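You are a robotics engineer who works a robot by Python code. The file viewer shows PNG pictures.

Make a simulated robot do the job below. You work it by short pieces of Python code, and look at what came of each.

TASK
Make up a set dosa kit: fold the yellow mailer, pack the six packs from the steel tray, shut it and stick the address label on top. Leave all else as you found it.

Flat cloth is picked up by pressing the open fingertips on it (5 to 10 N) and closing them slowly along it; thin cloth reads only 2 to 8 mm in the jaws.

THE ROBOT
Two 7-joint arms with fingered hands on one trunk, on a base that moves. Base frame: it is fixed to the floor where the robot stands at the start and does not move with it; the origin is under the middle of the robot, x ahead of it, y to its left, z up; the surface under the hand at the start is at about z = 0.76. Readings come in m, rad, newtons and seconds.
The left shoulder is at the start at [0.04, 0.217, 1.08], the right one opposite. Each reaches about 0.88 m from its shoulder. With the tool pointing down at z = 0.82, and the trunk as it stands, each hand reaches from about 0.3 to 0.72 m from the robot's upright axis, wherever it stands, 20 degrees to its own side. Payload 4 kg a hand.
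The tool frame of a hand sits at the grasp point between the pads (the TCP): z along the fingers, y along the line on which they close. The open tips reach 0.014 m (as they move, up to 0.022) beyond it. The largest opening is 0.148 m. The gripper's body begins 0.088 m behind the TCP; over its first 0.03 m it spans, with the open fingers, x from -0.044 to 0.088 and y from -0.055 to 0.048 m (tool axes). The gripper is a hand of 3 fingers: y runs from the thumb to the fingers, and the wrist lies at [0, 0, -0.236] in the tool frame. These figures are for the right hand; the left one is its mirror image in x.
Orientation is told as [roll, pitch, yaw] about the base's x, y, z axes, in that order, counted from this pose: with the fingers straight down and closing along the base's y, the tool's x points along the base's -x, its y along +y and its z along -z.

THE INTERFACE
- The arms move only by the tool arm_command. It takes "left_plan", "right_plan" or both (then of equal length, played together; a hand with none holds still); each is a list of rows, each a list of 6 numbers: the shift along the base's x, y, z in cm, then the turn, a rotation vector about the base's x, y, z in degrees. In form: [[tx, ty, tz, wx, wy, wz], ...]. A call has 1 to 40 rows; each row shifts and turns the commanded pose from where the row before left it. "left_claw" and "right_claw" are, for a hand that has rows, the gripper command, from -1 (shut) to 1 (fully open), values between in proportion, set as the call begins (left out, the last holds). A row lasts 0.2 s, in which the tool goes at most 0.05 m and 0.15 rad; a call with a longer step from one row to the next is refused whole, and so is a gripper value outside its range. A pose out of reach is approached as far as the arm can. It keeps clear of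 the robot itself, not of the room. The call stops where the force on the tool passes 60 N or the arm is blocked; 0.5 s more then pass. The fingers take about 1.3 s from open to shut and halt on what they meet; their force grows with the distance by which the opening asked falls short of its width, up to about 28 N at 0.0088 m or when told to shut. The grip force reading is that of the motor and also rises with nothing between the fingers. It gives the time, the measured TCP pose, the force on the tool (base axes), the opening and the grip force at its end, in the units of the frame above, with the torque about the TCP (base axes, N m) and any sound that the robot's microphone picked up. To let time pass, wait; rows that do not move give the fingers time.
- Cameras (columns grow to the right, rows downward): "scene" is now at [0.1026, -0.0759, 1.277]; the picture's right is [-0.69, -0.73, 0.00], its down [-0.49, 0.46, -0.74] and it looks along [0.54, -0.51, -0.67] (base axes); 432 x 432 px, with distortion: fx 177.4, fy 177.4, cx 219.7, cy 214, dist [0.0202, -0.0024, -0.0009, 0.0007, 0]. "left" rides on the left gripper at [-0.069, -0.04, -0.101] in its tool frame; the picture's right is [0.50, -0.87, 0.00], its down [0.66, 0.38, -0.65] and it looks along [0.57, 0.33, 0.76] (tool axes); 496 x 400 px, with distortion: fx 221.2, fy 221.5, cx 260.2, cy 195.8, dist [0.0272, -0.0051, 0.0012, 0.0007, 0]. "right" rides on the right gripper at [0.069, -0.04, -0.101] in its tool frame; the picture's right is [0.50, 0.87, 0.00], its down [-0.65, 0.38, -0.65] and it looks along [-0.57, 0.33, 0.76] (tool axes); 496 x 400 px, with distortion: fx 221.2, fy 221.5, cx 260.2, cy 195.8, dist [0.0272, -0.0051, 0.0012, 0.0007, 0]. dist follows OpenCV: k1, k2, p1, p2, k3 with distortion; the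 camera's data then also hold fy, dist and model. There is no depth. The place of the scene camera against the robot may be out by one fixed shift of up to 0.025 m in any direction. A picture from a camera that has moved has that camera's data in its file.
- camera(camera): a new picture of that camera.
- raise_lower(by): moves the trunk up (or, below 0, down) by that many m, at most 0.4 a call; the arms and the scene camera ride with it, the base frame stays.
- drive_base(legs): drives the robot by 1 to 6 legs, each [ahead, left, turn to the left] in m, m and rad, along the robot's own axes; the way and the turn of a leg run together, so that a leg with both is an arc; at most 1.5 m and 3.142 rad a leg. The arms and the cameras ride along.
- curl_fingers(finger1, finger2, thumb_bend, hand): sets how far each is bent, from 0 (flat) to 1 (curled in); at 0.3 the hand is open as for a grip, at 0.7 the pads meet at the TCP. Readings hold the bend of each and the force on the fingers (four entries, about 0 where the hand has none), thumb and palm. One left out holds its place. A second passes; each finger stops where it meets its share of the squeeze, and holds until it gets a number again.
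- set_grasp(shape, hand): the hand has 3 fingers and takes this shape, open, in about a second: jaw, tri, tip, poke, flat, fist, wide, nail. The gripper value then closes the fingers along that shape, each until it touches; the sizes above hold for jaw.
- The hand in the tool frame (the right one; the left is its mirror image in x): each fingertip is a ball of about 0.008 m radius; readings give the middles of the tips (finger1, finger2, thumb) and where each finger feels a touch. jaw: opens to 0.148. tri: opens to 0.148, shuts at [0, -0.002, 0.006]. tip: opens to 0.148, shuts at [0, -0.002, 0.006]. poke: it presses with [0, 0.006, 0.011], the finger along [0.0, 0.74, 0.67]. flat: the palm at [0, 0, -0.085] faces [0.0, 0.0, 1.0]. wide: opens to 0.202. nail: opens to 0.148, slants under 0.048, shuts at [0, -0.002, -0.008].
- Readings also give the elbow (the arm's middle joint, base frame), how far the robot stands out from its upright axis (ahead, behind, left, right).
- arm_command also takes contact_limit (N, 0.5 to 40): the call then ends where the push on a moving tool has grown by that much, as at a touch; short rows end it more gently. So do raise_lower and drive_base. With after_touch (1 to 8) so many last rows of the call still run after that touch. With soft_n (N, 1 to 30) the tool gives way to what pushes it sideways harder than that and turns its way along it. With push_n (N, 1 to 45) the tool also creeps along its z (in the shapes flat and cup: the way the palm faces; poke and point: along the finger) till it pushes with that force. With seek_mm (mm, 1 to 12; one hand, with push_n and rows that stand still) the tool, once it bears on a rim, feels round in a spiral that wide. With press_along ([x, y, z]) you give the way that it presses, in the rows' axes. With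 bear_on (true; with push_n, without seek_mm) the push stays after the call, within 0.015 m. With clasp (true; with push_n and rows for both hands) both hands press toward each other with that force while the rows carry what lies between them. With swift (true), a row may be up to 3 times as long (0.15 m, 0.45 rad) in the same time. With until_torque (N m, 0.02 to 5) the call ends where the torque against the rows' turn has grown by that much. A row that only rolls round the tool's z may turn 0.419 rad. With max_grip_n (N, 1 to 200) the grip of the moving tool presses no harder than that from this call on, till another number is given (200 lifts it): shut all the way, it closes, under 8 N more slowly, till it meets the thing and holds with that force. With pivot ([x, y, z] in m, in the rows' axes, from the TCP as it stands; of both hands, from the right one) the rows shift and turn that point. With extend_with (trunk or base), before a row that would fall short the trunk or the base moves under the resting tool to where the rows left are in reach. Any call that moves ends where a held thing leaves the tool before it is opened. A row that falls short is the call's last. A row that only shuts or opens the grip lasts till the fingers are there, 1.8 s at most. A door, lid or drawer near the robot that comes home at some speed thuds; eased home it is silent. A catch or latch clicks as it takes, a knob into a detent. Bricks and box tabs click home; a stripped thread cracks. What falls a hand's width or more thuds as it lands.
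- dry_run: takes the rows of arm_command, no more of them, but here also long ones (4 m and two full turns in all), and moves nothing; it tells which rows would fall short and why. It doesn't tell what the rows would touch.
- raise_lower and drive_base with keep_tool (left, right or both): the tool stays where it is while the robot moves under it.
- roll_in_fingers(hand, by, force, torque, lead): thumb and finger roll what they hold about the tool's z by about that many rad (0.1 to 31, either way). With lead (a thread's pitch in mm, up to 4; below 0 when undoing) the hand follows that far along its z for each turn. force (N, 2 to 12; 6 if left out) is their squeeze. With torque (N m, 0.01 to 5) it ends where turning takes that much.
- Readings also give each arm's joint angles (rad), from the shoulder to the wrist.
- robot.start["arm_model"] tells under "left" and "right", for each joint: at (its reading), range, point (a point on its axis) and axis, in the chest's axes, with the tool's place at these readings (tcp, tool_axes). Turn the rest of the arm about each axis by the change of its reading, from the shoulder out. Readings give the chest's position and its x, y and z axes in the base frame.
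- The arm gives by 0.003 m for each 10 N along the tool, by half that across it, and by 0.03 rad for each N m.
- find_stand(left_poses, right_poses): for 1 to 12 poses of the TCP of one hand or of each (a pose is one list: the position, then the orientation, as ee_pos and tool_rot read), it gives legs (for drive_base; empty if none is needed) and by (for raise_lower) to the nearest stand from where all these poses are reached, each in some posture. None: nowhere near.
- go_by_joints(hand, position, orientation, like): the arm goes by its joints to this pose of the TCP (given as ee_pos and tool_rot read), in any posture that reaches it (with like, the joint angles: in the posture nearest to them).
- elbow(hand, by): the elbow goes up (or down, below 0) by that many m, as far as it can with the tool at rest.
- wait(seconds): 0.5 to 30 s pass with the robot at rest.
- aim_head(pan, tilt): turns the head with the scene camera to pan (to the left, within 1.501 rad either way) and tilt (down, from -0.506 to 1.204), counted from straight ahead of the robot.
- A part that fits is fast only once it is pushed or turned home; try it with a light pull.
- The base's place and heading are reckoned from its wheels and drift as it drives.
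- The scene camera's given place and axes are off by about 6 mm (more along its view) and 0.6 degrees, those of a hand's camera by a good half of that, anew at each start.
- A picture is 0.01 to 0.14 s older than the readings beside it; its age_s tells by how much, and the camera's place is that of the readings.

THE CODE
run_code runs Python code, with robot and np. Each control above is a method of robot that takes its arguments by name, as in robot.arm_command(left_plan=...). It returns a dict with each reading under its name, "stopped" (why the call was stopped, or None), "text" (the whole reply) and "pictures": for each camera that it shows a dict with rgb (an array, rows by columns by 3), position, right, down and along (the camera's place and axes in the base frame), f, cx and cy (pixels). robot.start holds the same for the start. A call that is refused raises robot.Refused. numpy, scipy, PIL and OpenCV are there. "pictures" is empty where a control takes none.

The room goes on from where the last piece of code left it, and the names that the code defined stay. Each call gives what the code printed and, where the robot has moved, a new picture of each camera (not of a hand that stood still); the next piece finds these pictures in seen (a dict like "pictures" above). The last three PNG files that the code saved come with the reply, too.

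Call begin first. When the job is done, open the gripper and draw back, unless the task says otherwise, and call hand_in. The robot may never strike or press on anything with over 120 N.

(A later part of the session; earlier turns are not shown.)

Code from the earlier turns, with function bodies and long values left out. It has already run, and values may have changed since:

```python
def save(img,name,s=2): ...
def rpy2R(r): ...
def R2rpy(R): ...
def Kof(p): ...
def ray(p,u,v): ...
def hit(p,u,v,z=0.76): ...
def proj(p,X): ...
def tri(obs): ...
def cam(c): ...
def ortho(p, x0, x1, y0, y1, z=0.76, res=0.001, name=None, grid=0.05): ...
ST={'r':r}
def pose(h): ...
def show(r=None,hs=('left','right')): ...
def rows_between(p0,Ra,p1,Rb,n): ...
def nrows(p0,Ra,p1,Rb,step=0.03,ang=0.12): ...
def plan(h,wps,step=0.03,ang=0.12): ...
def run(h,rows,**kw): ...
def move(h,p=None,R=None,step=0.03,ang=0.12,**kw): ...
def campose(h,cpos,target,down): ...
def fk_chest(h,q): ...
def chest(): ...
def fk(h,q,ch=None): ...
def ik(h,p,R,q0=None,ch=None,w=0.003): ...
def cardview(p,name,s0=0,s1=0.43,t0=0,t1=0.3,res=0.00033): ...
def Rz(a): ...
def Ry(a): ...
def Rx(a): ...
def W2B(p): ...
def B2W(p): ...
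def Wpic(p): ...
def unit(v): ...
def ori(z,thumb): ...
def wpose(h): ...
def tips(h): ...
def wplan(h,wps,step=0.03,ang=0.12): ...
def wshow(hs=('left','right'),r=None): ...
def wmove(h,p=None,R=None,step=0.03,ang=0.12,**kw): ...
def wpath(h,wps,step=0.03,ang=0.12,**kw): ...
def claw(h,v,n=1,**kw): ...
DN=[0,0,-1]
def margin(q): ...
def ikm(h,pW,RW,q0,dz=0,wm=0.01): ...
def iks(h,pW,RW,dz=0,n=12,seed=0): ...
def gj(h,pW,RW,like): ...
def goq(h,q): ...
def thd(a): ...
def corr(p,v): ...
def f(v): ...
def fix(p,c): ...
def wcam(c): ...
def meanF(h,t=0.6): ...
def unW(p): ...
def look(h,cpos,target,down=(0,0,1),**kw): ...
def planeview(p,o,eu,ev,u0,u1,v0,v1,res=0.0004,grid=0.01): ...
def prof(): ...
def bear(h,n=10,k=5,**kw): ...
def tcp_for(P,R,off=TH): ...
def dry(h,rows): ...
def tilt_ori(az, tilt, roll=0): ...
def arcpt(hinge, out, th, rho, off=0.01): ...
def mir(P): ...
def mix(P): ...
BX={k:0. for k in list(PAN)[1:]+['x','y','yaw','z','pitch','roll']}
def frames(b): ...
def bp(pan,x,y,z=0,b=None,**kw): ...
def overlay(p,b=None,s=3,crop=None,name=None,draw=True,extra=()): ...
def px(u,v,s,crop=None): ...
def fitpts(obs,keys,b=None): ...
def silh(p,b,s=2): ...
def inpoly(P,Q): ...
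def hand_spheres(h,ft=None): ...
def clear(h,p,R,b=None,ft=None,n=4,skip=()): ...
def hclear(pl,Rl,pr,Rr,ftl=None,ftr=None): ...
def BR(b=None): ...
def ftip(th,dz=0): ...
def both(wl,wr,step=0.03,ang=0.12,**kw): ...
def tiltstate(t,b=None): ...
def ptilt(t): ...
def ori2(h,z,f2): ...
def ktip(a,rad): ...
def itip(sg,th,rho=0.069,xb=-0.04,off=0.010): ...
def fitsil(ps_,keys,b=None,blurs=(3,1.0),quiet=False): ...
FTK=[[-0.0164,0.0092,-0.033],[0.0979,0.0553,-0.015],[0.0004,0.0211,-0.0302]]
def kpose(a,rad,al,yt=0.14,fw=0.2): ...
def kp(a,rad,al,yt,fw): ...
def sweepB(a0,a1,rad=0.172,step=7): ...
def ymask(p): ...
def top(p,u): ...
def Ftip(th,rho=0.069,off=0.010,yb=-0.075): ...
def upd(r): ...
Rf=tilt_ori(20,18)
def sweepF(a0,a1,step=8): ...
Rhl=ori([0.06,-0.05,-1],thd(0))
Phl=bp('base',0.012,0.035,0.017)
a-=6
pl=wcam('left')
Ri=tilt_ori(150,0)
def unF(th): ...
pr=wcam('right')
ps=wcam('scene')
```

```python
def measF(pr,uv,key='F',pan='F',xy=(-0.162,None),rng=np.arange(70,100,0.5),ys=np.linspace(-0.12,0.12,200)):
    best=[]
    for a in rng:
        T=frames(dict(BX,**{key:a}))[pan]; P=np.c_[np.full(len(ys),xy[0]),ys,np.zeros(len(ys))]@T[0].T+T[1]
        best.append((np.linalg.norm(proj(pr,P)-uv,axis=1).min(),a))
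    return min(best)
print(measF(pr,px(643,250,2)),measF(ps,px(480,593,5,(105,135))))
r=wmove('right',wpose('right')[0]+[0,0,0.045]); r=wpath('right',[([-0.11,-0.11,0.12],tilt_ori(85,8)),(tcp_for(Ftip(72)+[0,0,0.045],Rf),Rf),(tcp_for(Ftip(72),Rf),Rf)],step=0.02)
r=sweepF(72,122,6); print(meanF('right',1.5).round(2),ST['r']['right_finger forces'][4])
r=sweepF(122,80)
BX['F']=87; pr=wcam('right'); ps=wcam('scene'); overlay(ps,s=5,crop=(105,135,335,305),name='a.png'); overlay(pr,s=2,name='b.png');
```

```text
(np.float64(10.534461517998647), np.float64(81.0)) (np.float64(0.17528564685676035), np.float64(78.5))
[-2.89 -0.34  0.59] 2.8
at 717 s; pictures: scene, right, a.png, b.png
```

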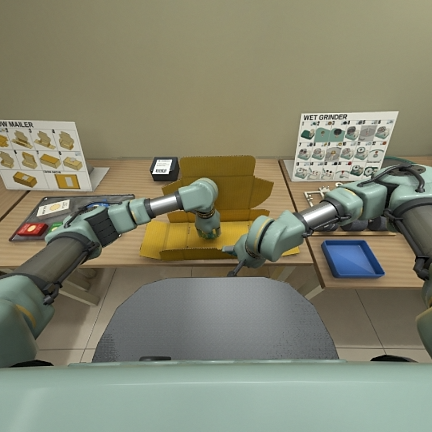

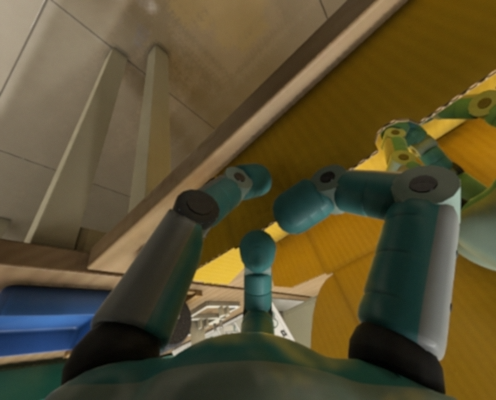

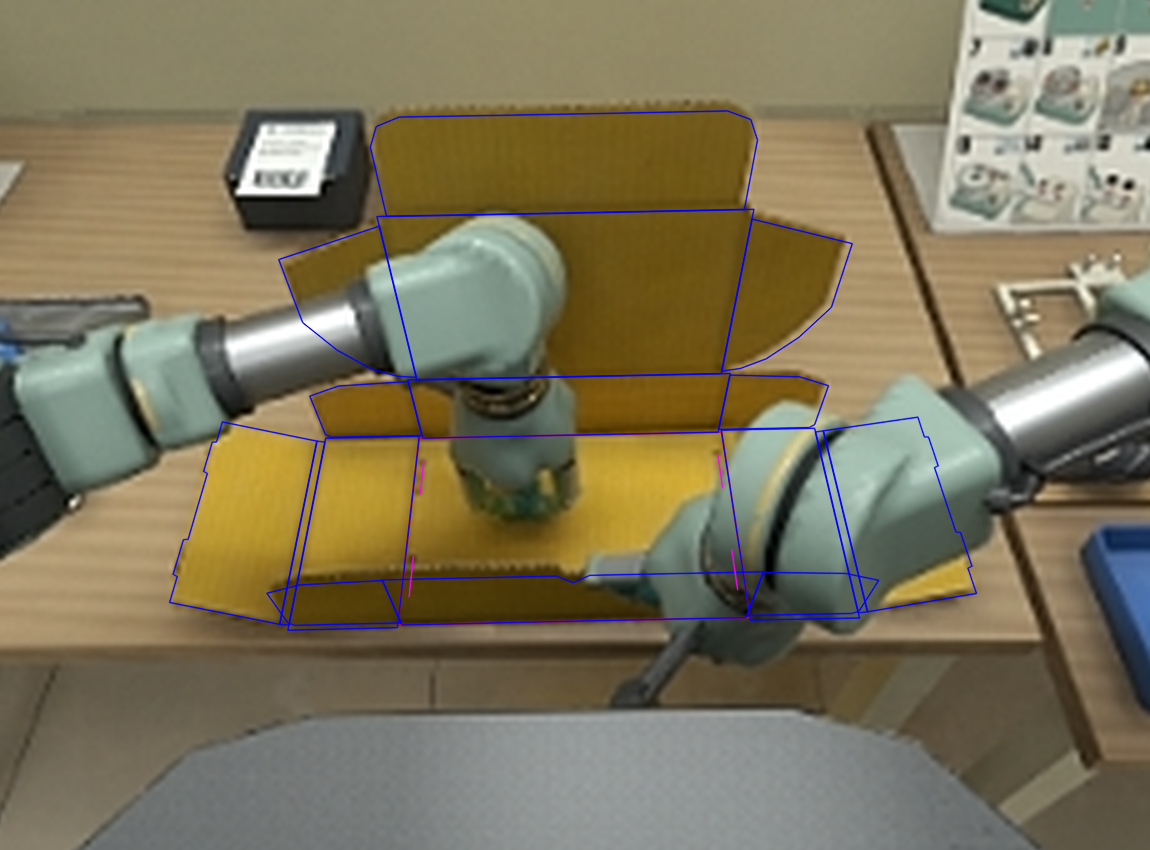

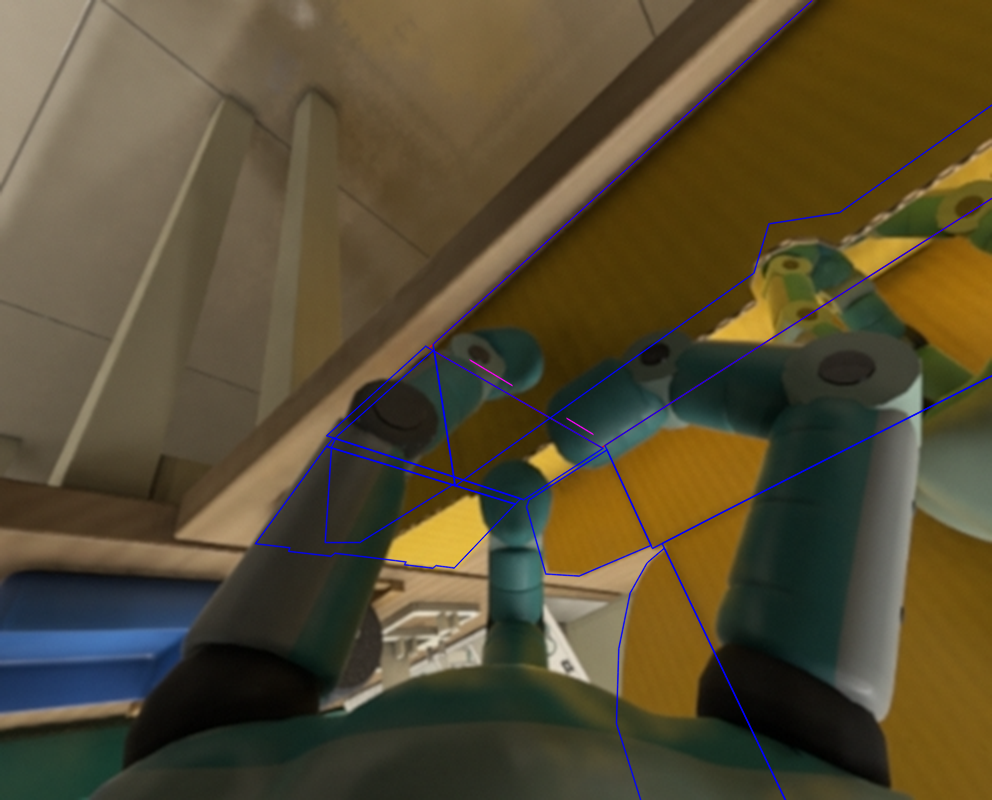

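```python
r=wmove('right',wpose('right')[0]+[-0.005,-0.01,0.05]); 
r=wpath('right',[([-0.08,-0.12,0.13],tilt_ori(90,5)),(unF(102)+[0,0,0.04],Ri)]); r=wmove('right',unF(102),step=0.01)
for th in (94,90,87):
    r=wmove('right',unF(th),step=0.003); r=upd(robot.wait(seconds=0.5)); print(th,r['right_finger forces'][4])
r=wmove('right',unF(99),step=0.006)
pr=wcam('right'); ps=wcam('scene'); BX['F']=89; overlay(ps,s=5,crop=(105,135,335,305),name='a.png'); overlay(pr,s=2,name='b.png');
```

```text
94 0.1
90 0.2
87 0.3
at 729 s; pictures: scene, right, a.png, b.png
```

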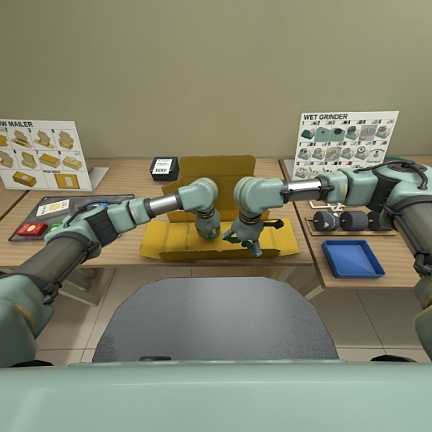

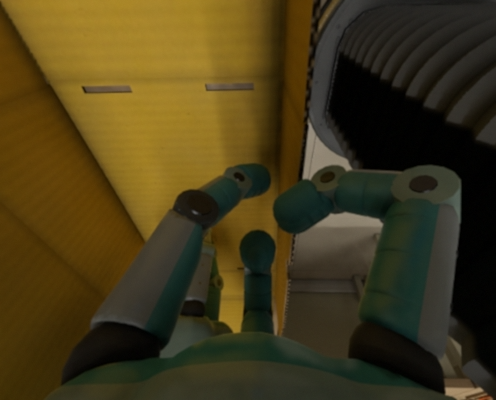

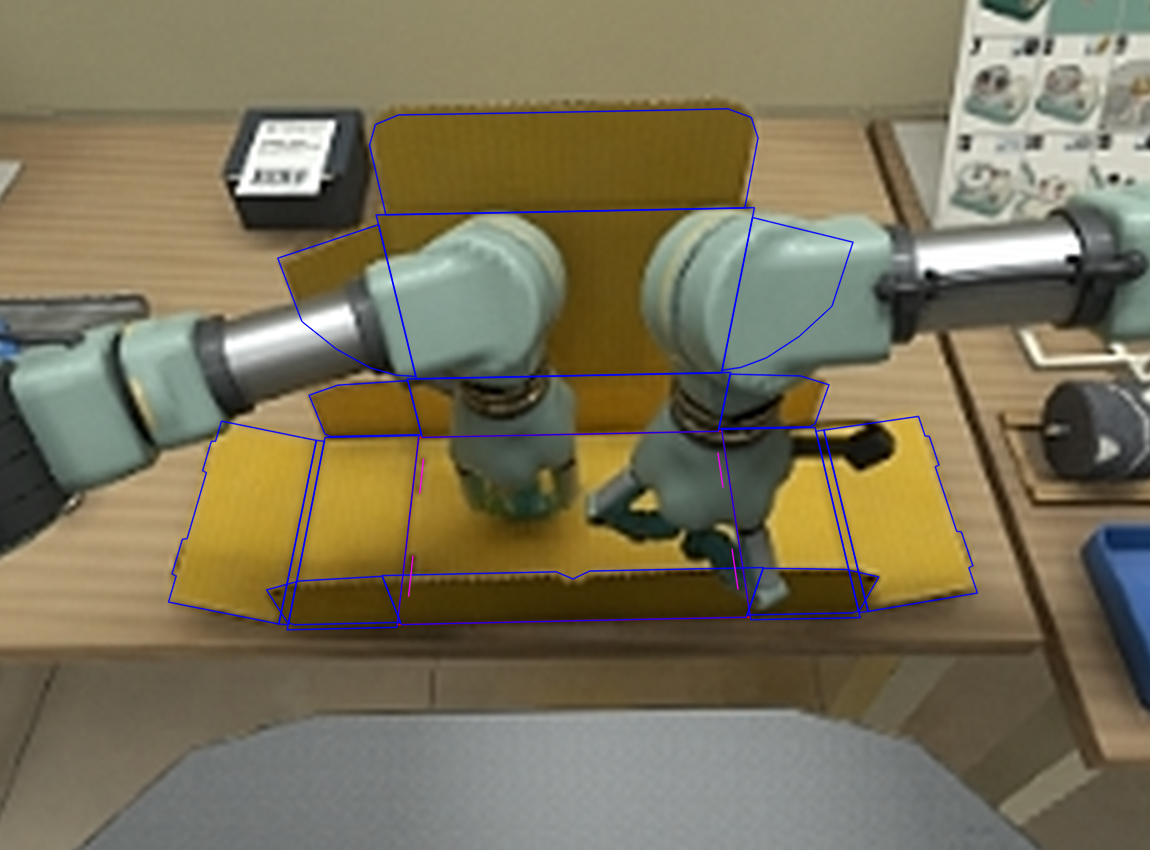

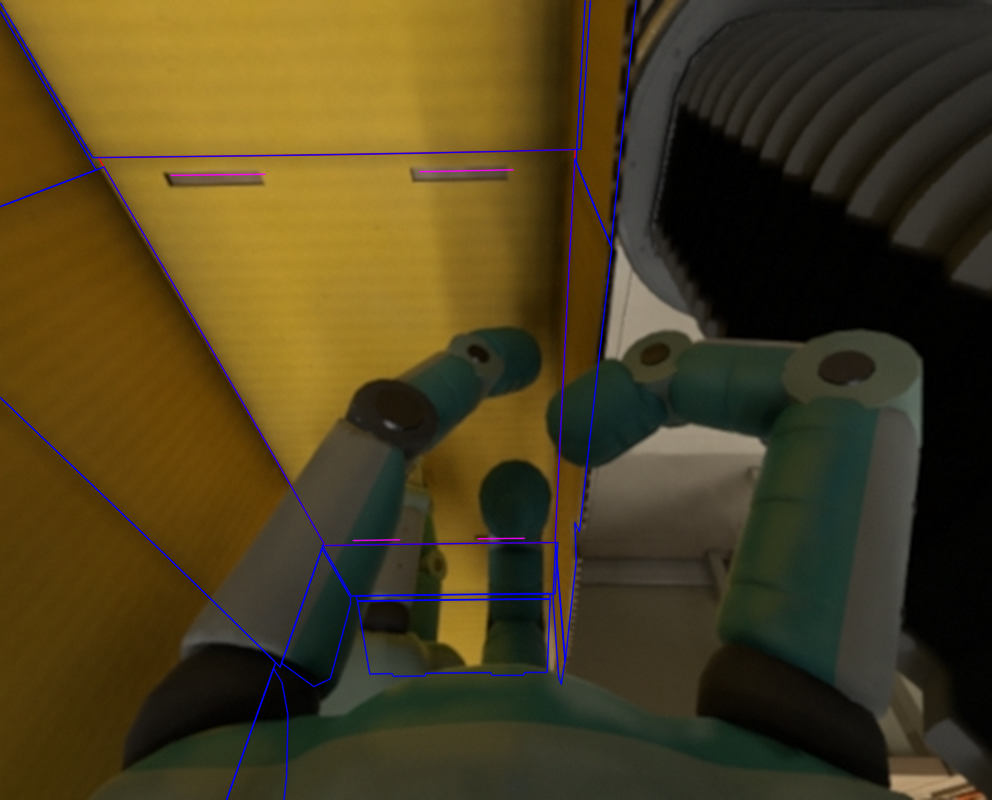

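```python
BX['F']=88.5
r=wmove('right',wpose('right')[0]+[0,-0.01,0.06]); r=wmove('right',[-0.12,-0.26,0.15],ori(DN,thd(-60)))
def poker(h):
    r=upd(robot.set_grasp(hand=h,shape='poke')); r=upd(robot.wait(seconds=1))
    r=upd(robot.curl_fingers(hand=h,finger2=0)); r=upd(robot.curl_fingers(hand=h,finger2=0,thumb_bend=0.9)); r=upd(robot.curl_fingers(hand=h,finger2=0)); print(r[h+'_fingertips'])
poker('right')
def FTKh(h): return np.array(FTK)*([1,1,1] if h=='left' else [-1,1,1])
def earpose(e,th,b=None,rho=None,hh=0.032):
    b=b or BX; sg=1 if e[2]=='L' else -1; sx=1 if e[1]=='B' else -1; h='left' if sg>0 else 'right'
    if rho is None: rho=np.interp(th,[0,85,125,140],[0.060,0.054,0.067,0.070])
    P=bp(e,sx*(0.084+hh),sg*(0.125+rho),-0.0095,b,**{e:th})
    az=np.interp(th,[0,90,125],[125,105,95] if sx<0 else [72,95,108])   # where the hand trails, for the left side
    tr=BR(b)@np.array([np.cos(np.radians(az)),sg*np.sin(np.radians(az)),0])
    fw=0.0 if sx<0 else np.interp(th,[0,90],[0.12,0.25])
    R=ori2(h,np.array([fw,0,-1])+0.12*tr,-tr); return tcp_for(P,R,FTKh(h)[1]),R
for e in('eFR','eBR'):
    for th in (-12,0,20,45,70,90,110,127):
        p_,R_=earpose(e,th); print(e,th,p_.round(3),clear('right',p_,R_,dict(BX,**{e:max(th,0)}),FTKh('right'),n=5),hclear(*wpose('left'),p_,R_,None,FTKh('right')))
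```

```text
[[0.0164, 0.0099, -0.0311], [-0.0957, 0.0552, -0.0114], [0.0002, 0.021, -0.0287]]
eFR -12 [-0.185 -0.285  0.031] f2T-eFR:13 f2m-eFR:15 f2T-table:24 f2p-eFR:27 f2T-SR:29 (189, 'f2p', 'f2T')
eFR 0 [-0.173 -0.288  0.031] f2T-eFR:1 f2m-eFR:2 f2p-eFR:18 f2T-SR:24 f2T-table:25 (187, 'f2p', 'f2T')
eFR 20 [-0.145 -0.29   0.032] f2T-eFR:0 f2m-eFR:3 f2p-eFR:20 f2T-SR:23 f2T-table:25 (178, 'f2p', 'f2T')
eFR 45 [-0.113 -0.284  0.032] f2T-eFR:1 f2m-eFR:3 f2p-eFR:22 f2T-SR:24 f2T-table:26 (161, 'f2p', 'f2T')
eFR 70 [-0.088 -0.268  0.033] f2T-eFR:0 f2m-eFR:3 f2p-eFR:23 f2T-SR:24 f2T-table:26 (139, 'f2p', 'f2T')
eFR 90 [-0.073 -0.252  0.033] f2T-eFR:0 f2m-eFR:3 f2p-eFR:22 f2T-SR:24 f2T-base:25 (120, 'f2p', 'f2T')
eFR 110 [-0.056 -0.233  0.033] f2T-eFR:1 f2m-eFR:2 f2p-eFR:20 f2T-base:25 f2T-table:27 (98, 'f2p', 'f2T')
eFR 127 [-0.051 -0.213  0.033] f2T-eFR:1 f2m-eFR:2 f2p-eFR:17 f2T-base:25 f2T-table:27 (78, 'f2p', 'f2T')
eBR -12 [ 0.126 -0.295  0.036] f2m-eBR:11 f2T-eBR:13 f2p-eBR:18 f2T-table:26 f2T-SR:29 (199, 'f2p', 'f2T')
eBR 0 [ 0.114 -0.298  0.036] f2m-eBR:-1 f2T-eBR:0 f2p-eBR:11 f2T-SR:24 f2T-table:25 (195, 'f2p', 'f2T')
eBR 20 [ 0.083 -0.3    0.035] f2T-eBR:0 f2m-eBR:0 f2p-eBR:13 f2T-SR:23 f2T-table:25 (185, 'f2p', 'f2T')
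eBR 45 [ 0.049 -0.291  0.033] f2T-eBR:0 f2m-eBR:1 f2p-eBR:16 f2T-SR:22 f2T-table:24 (166, 'f2p', 'f2T')
eBR 70 [ 0.021 -0.273  0.03 ] f2T-eBR:0 f2m-eBR:2 f2p-eBR:20 f2T-SR:22 f2T-table:24 (143, 'f2p', 'f2T')
eBR 90 [ 0.004 -0.255  0.028] f2T-eBR:1 f2m-eBR:3 f2T-SR:22 f2T-base:22 f2T-table:24 (124, 'f2p', 'f2T')
eBR 110 [-0.016 -0.231  0.024] f2T-eBR:1 f2m-eBR:4 f2T-base:21 f1p-eFR:22 f2T-table:23 (102, 'f2p', 'f2T')
eBR 127 [-0.024 -0.208  0.022] f1p-eFR:-7 f1m-eFR:-4 f2T-eBR:0 f2m-eBR:4 f2T-base:21 (83, 'f2p', 'f2m')
at 738 s; pictures: scene, right
```

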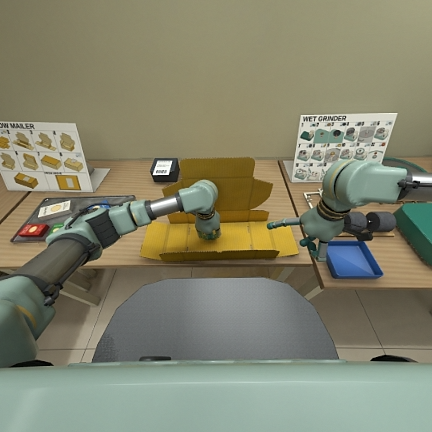

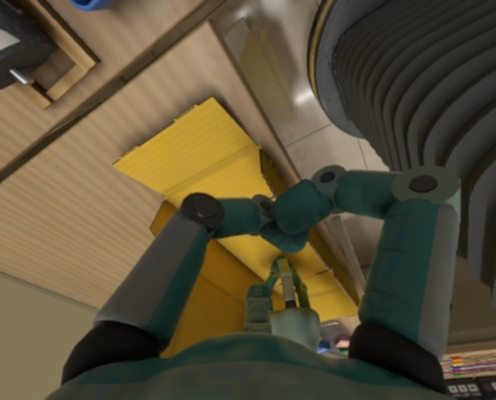

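```python
def sweepE(e,a0,a1,step=9,**kw):
    h='left' if e[2]=='L' else 'right'; n=int(np.ceil(abs(a1-a0)/step))
    return wpath(h,[earpose(e,t,**kw) for t in np.linspace(a0,a1,n+1)[1:]],step=0.012,ang=0.06)
p_,R_=earpose('eFR',-14)
rows=wplan('right',[(p_+[0.0,0,0.085],R_),(p_,R_)],step=0.02)
if dry('right',rows):
    r=run('right',rows); wshow(['right'])
    for a0,a1 in ((-14,30),(30,60),(60,90),(90,110),(110,126)):
        r=sweepE('eFR',a0,a1); r=upd(robot.wait(seconds=0.5)); print(a1,r['right_finger forces'][:2])
    wshow(); overlay(wcam('scene'),dict(BX,eFR=126),s=5,crop=(145,135,335,285),name='a.png')
    r=sweepE('eFR',126,75,rho=0.062)
    BX['eFR']=90; overlay(wcam('scene'),s=5,crop=(145,135,335,285),name='b.png'); overlay(wcam('right'),s=2,name='c.png')
```

```text
9 every row is in reach
right W [-187.2 -285.1   31.9] z [-0.07 -0.1  -0.99] th [ 0.44 -0.9   0.06] F [0.1 0.  0.1] w 0.0055 ff [0.1, 0.1, 0.0, 0.0, 0.1] q [1.23, 1.02, -1.85, 2.33, 1.59, -1.68, -0.1]
   left_still pressing with : 26
   right joints allow a turn about the tool's z of : [2.967, -2.793]
30 [0.1, 1.2]
60 [0.1, 0.7]
90 [0.0, 0.5]
110 [0.1, 0.7]
126 [0.0, 0.8]
left W [-5.9 27.3 16.4] z [ 0.06 -0.05 -1.  ] th [1.   0.   0.06] F [-4.1  3.2 26.6] w 0.0002 ff [0.0, 0.1, 0.1, 0.1, 0.0] q [1.02, 0.3, -1.36, 1.61, 1.6, -1.88, -1.31]
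right W [ -50.3 -214.1   31.9] z [-0.01 -0.12 -0.99] th [ 0.83 -0.55  0.06] F [ 1.   0.  -0.6] w 0.0054 ff [0.0, 0.8, 0.0, 0.0, 0.0] q [1.3, 0.7, -1.76, 1.9, 1.73, -1.7, -0.75]
   left_mean force : [-2.81, 3.92, 26.6]
   left_still pressing with : 26
   right_mean force : [0.14, -0.74, 0.13]
   right_touch : [None, [-0.1026, 0.0652, -0.0133], None]
at 755 s; pictures: scene, right, a.png, b.png, c.png
```

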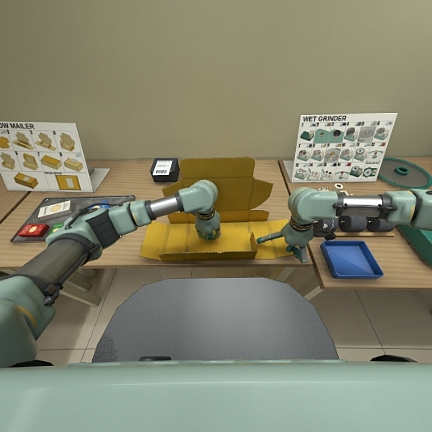

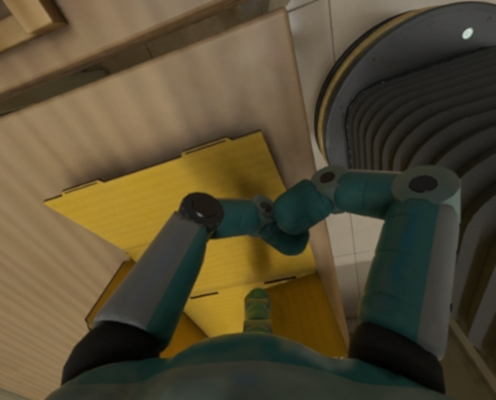

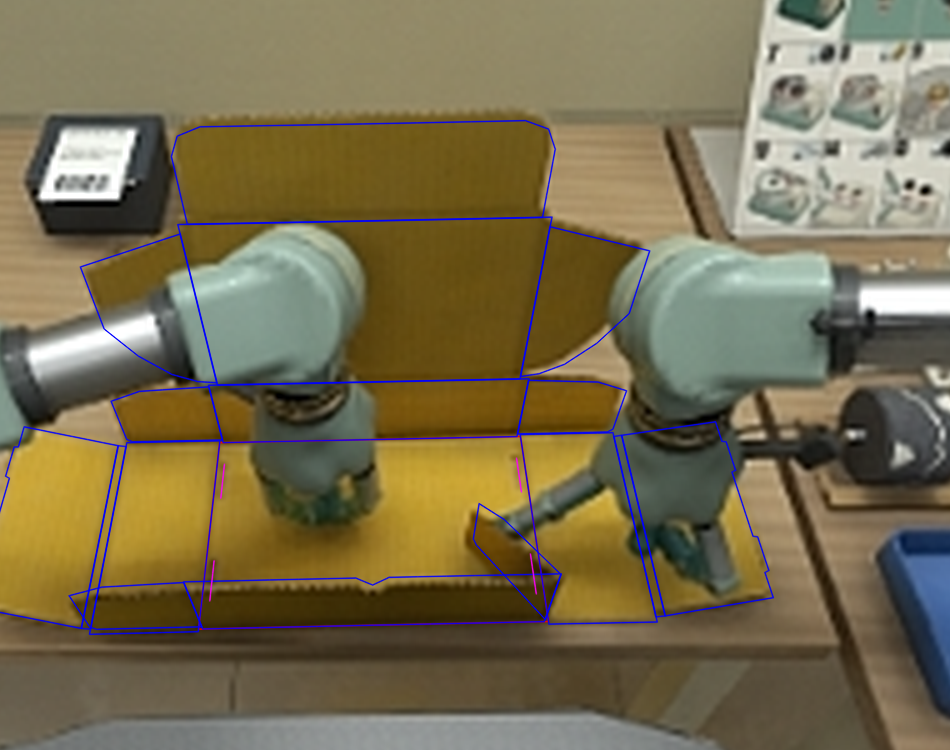

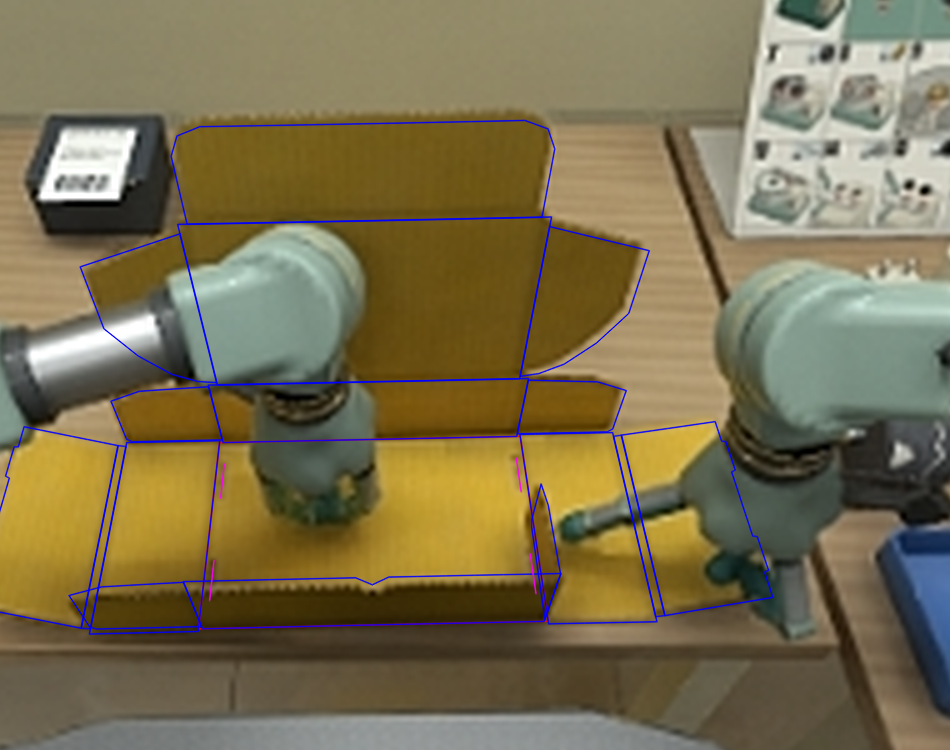

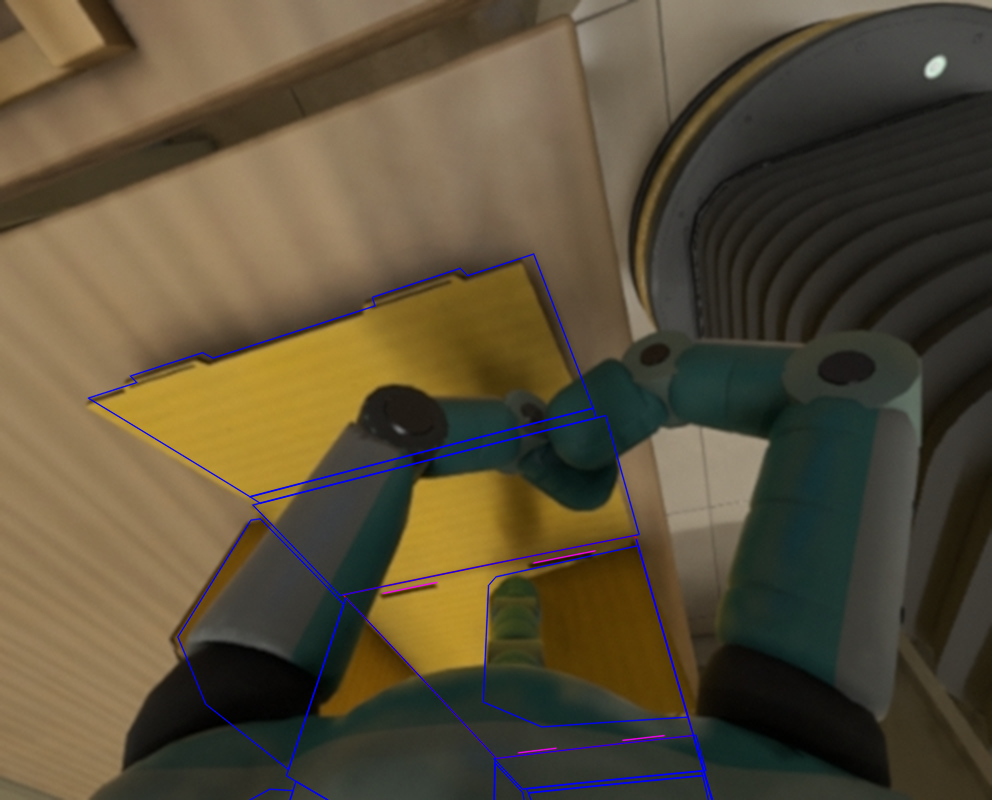

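```python
BX.update(eFR=95,F=86,yaw=1.6,x=-0.0175,y=-0.007,B=90)
p_,R_=earpose('eBR',-14)
p0,R0_=wpose('right')
wps=[(p0+[0,-0.02,0.04],None),([0.02,-0.335,0.085],R_),(p_+[0.0,-0.035,0.04],R_),(p_,R_)]
pp,RR=p0,R0_
for q_,Q_ in wps:
    Q_=RR if Q_ is None else Q_
    for t in (0.33,0.66,1): print(clear('right',pp+(np.array(q_)-pp)*t,Q_,n=2),end=' | ')
    pp,RR=np.array(q_),Q_
print()
rows=wplan('right',wps,step=0.02)
if dry('right',rows):
    r=run('right',rows); wshow(['right'])
    for a0,a1 in ((-14,30),(30,60),(60,90),(90,110),(110,122)):
        r=sweepE('eBR',a0,a1); r=upd(robot.wait(seconds=0.5)); print(a1,r['right_finger forces'][:2])
    wshow(); overlay(wcam('scene'),dict(BX,eBR=122),s=5,crop=(145,135,335,285),name='a.png')
    r=sweepE('eBR',122,75,rho=0.062)
    BX['eBR']=90; overlay(wcam('scene'),s=5,crop=(145,135,335,285),name='b.png'); overlay(wcam('right'),s=2,name='c.png')
```

```text
f2T-eFR:27 f2m-eFR:29 | f2T-eFR:34 f2m-eFR:36 | f2T-eFR:40 f2m-eFR:43 | f2T-eFR:53 f2T-F:55 | f2T-IR:67 f2T-sR:67 | f2T-IR:65 f2T-sR:70 | f2T-eBR:48 f2m-eBR:51 | f2T-eBR:15 f2m-eBR:21 | f2T-eBR:18 f2m-eBR:22 | f2m-eBR:13 f2T-eBR:14 | f2m-eBR:13 f2T-eBR:14 | f2m-eBR:13 f2T-eBR:14 | 
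18 every row is in reach
right W [ 133.1 -292.3   36. ] z [ 0.15 -0.11 -0.98] th [ 0.97 -0.18  0.17] F [ 0.3 -0.4  0. ] w 0.0054 ff [0.0, 0.0, 0.0, 0.0, 0.1] q [1.26, 0.61, -1.56, 1.22, 1.63, -1.52, -1.81]
   left_still pressing with : 26
   right joints allow a turn about the tool's z of : [4.712, -1.047]
30 [0.1, 1.3]
60 [0.0, 0.9]
90 [0.1, 0.5]
110 [0.0, 0.8]
122 [0.0, 0.7]
left W [-5.8 27.2 16.4] z [ 0.06 -0.05 -1.  ] th [1.   0.   0.06] F [-3.1  4.7 26.3] w 0.0002 ff [0.1, 0.0, 0.0, 0.1, 0.0] q [1.02, 0.3, -1.36, 1.61, 1.6, -1.88, -1.31]
right W [ -22.2 -213.3   24.8] z [ 0.21 -0.11 -0.97] th [ 0.68 -0.7   0.23] F [-0.6 -0.6 -0.1] w 0.0054 ff [0.0, 0.7, 0.1, 0.0, 0.1] q [1.19, 0.72, -1.69, 1.97, 1.44, -1.69, -0.47]
   left_mean force : [-2.47, 4.15, 26.58]
   left_still pressing with : 26
   right_mean force : [-0.2, -0.63, -0.1]
   right_touch : [None, [-0.1075, 0.0563, -0.0121], None]
at 773 s; pictures: scene, right, a.png, b.png, c.png
```

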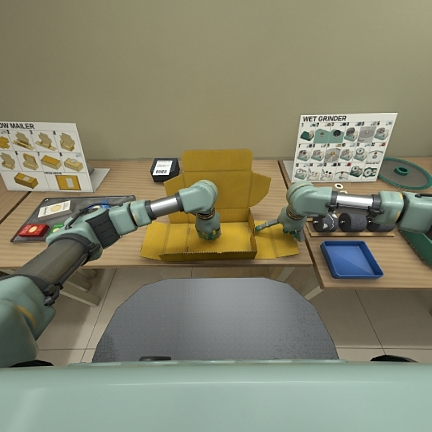

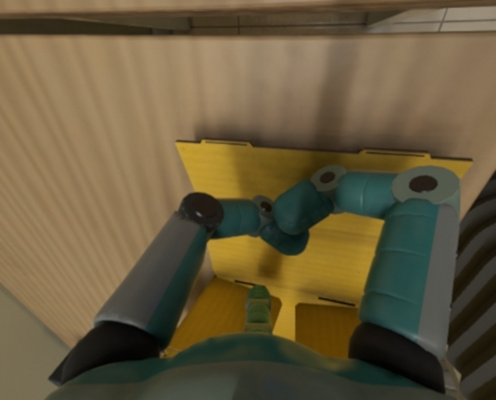

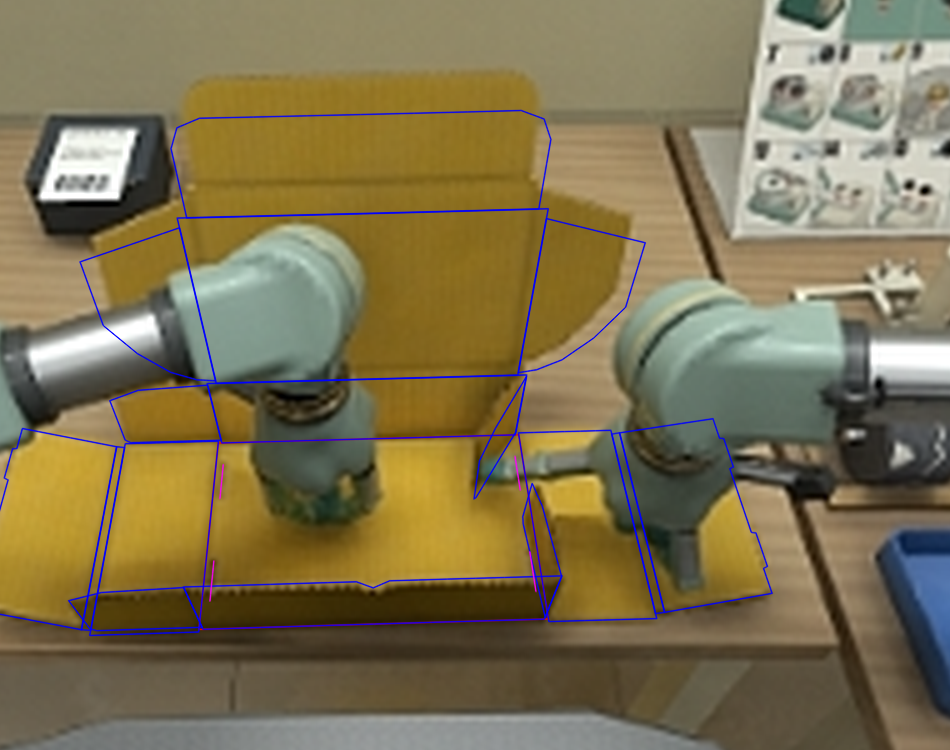

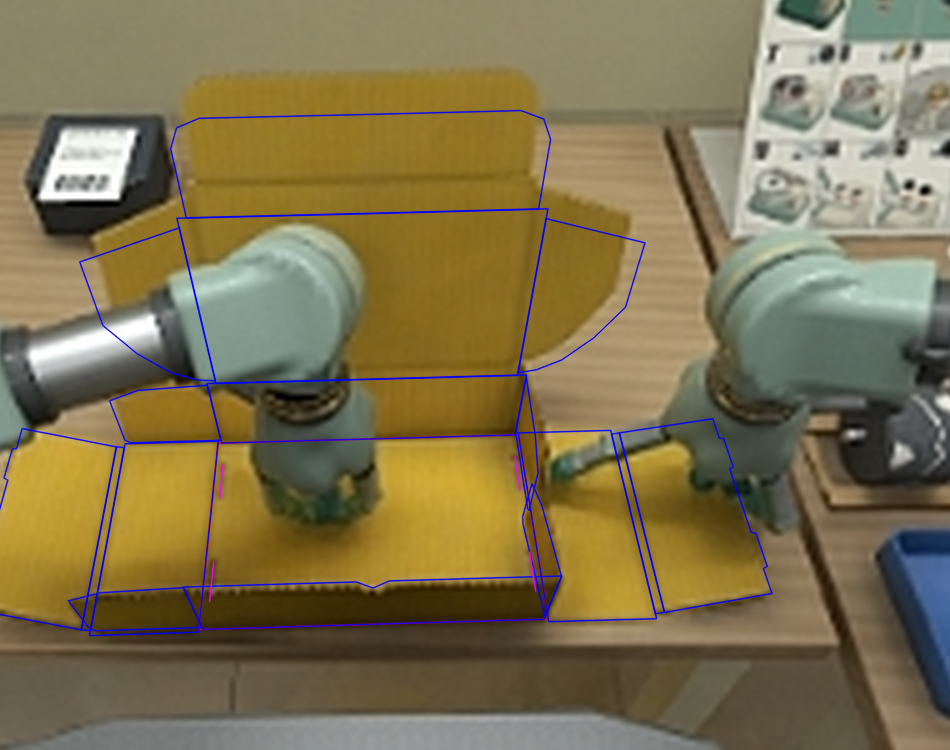

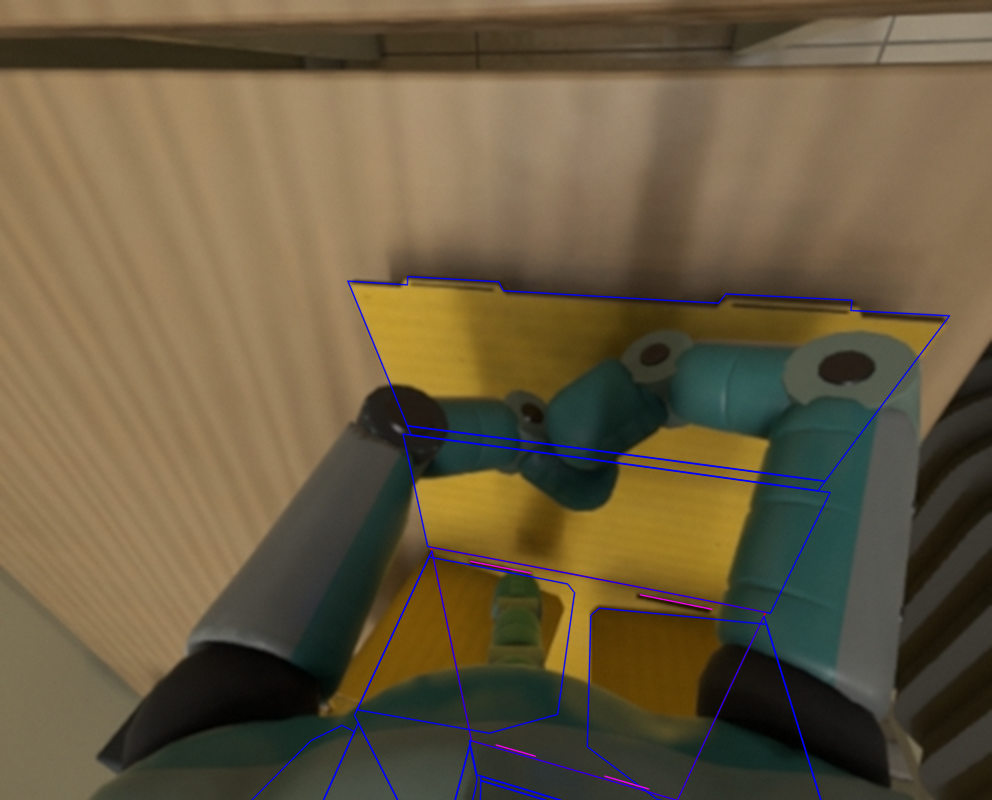

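```python
r=wmove('right',wpose('right')[0]+[0,-0.02,0.07]); r=upd(robot.set_grasp(hand='right',shape='poke')); r=upd(robot.wait(seconds=1))
r=wmove('right',[-0.03,-0.25,0.14],tilt_ori(90,10))
BX.update(B=78,eBR=84,sR=8,IR=8,sL=13,IL=13,wL=3,lid=0)
ps=wcam('scene'); pr=wcam('right'); fitsil([ps,pr],['x','y','yaw','B','lid','IR'],blurs=(1.5,))
overlay(ps,s=5,crop=(135,135,335,285),name='a.png'); overlay(pr,s=2.5,name='b.png')
def sidestate(s,S,tau,b=None): return dict(b or BX,**{'S'+s:S,'s'+s:tau/2,'I'+s:tau/2})
def flaptip(s,S,tau,rho=0.064,off=0.0095,xb=0.0):
    sg=1 if s=='L' else -1; return bp('I'+s,xb,sg*(0.2135+rho),-off,sidestate(s,S,tau))
PATHA=[(0,16),(8,24),(16,32),(24,40),(33,44),(42,45),(51,45),(60,45),(69,45),(78,45),(86,46),(90,50),(89,62),(87,75),(84,88),(81,98)]
Ra=tilt_ori(90,22)
for S,tau in PATHA[::2]+PATHA[-1:]:
    P=flaptip('R',S,tau); print(S,tau,P.round(3),clear('right',tcp_for(P,Ra),Ra,sidestate('R',S,tau)),hclear(*wpose('left'),tcp_for(P,Ra),Ra))
```

```text
{'x': -0.0177, 'y': -0.0069, 'yaw': 1.8, 'B': 87.7, 'lid': -10.7, 'IR': 7.2} 407.5
0 16 [-0.009 -0.284  0.01 ] thm-IR:-2 thT-IR:2 thT-table:2 f1T-IR:16 (248, 'f2p', 'f1p')
16 32 [-0.009 -0.266  0.067] thT-IR:2 thm-IR:3 f1T-IR:13 f1m-IR:14 (231, 'palm', 'f1p')
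33 44 [-0.011 -0.228  0.11 ] thT-IR:1 thm-IR:6 f1T-IR:17 f1m-IR:17 (199, 'palm', 'f1p')
51 45 [-0.012 -0.189  0.133] thT-IR:1 thm-IR:8 f1m-IR:21 f1T-IR:22 (162, 'wrist', 'f1p')
69 45 [-0.013 -0.146  0.144] thT-IR:1 thm-IR:8 f1T-IR:26 f1m-IR:26 (119, 'wrist', 'f1p')
86 46 [-0.015 -0.102  0.14 ] thT-IR:0 thm-IR:7 f1T-IR:31 f1m-IR:31 (80, 'palm', 'thT')
89 62 [-0.015 -0.082  0.125] thT-IR:0 thm-IR:6 f1T-IR:35 f1m-IR:37 (59, 'palm', 'thT')
84 88 [-0.015 -0.077  0.103] thT-IR:0 thm-IR:4 thp-IR:31 f2p-lid:32 (57, 'palm', 'f1m')
81 98 [-0.015 -0.079  0.095] thT-IR:0 thm-IR:3 thp-IR:25 thp-sR:29 (57, 'palm', 'f1m')
at 778 s; pictures: scene, right, a.png, b.png
```

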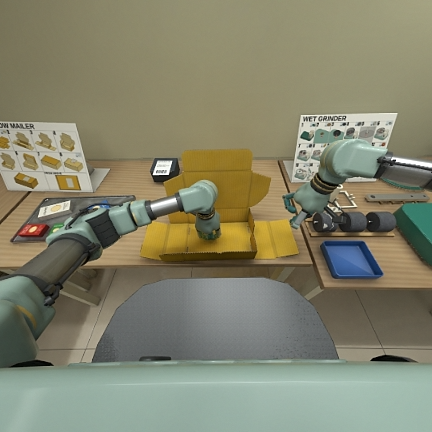

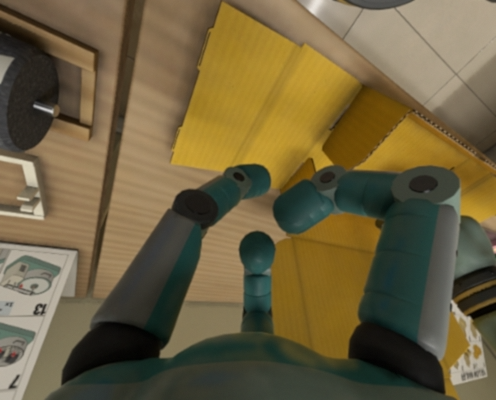

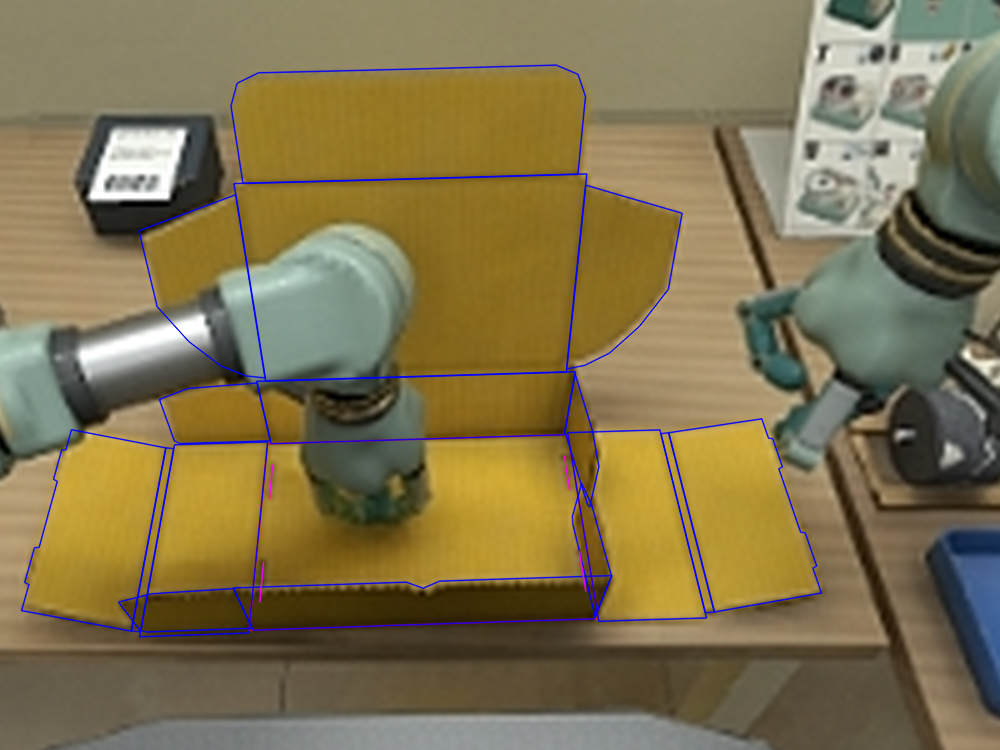

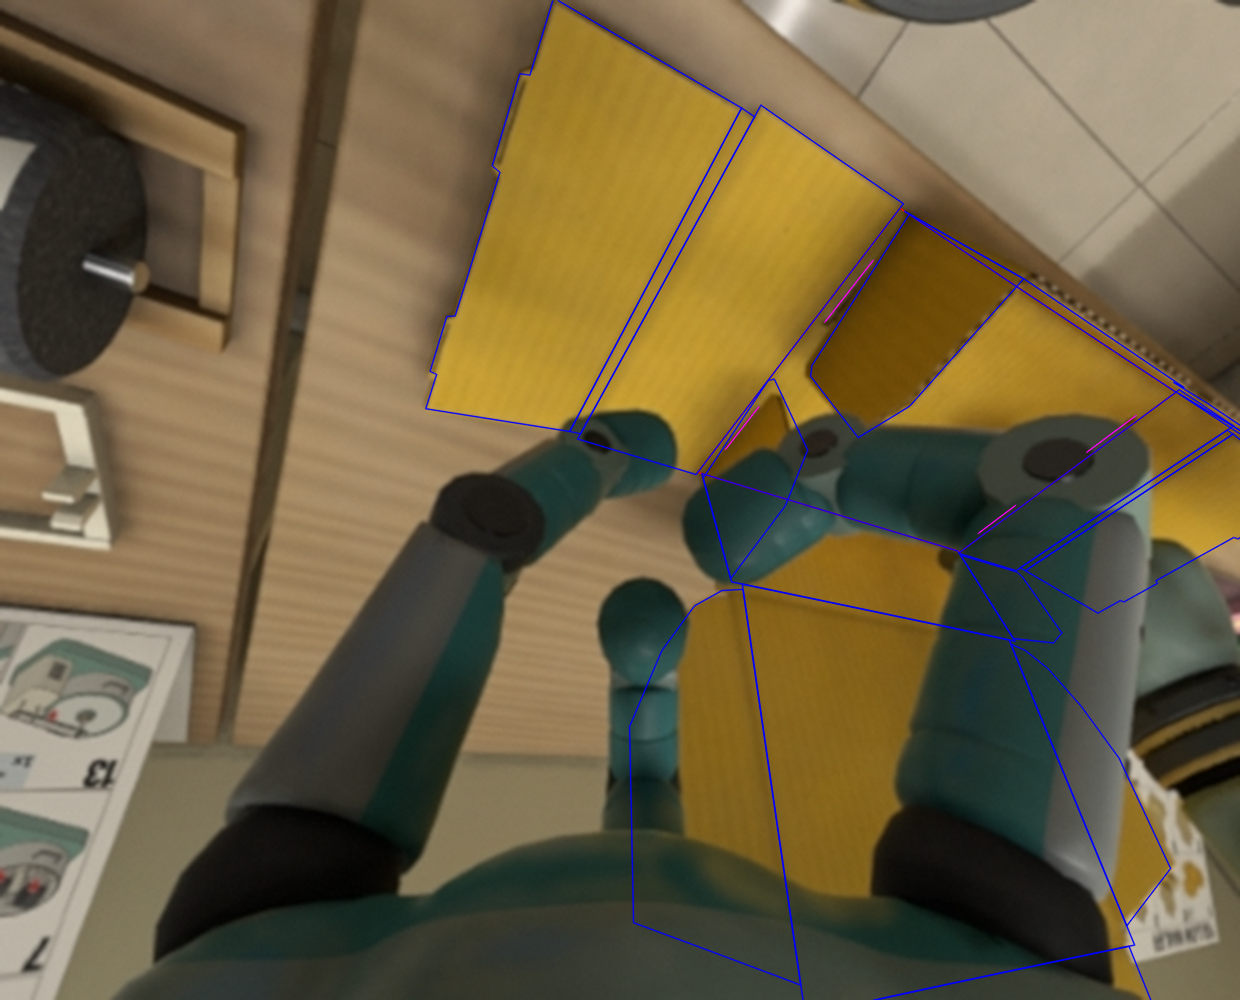

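```python
r=upd(robot.set_grasp(hand='right',shape='jaw')); r=claw('right',1,5)
r=look('right',[-0.02,-0.36,0.19],[0.0,-0.12,0.03],down=(0,0,1)); wshow(['right'])
pr=wcam('right'); overlay(pr,s=4,crop=(120,60,400,330),name='a.png'); overlay(pr,s=4,crop=(120,60,400,330),name='b.png',draw=False);
```

```text
right W [ -12.2 -257.6  112.2] z [ 0.02  0.27 -0.96] th [ 0.82 -0.55 -0.13] F [-1.6  0.1 -0.2] w 0.1473 ff [0.0, 0.0, 0.0, 0.0, 0.0] q [1.26, 0.98, -1.44, 1.83, 1.97, -1.51, -1.27]
   left_still pressing with : 26
   right joints allow a turn about the tool's z of : [4.712, -1.745]
at 783 s; pictures: scene, right, a.png, b.png
```

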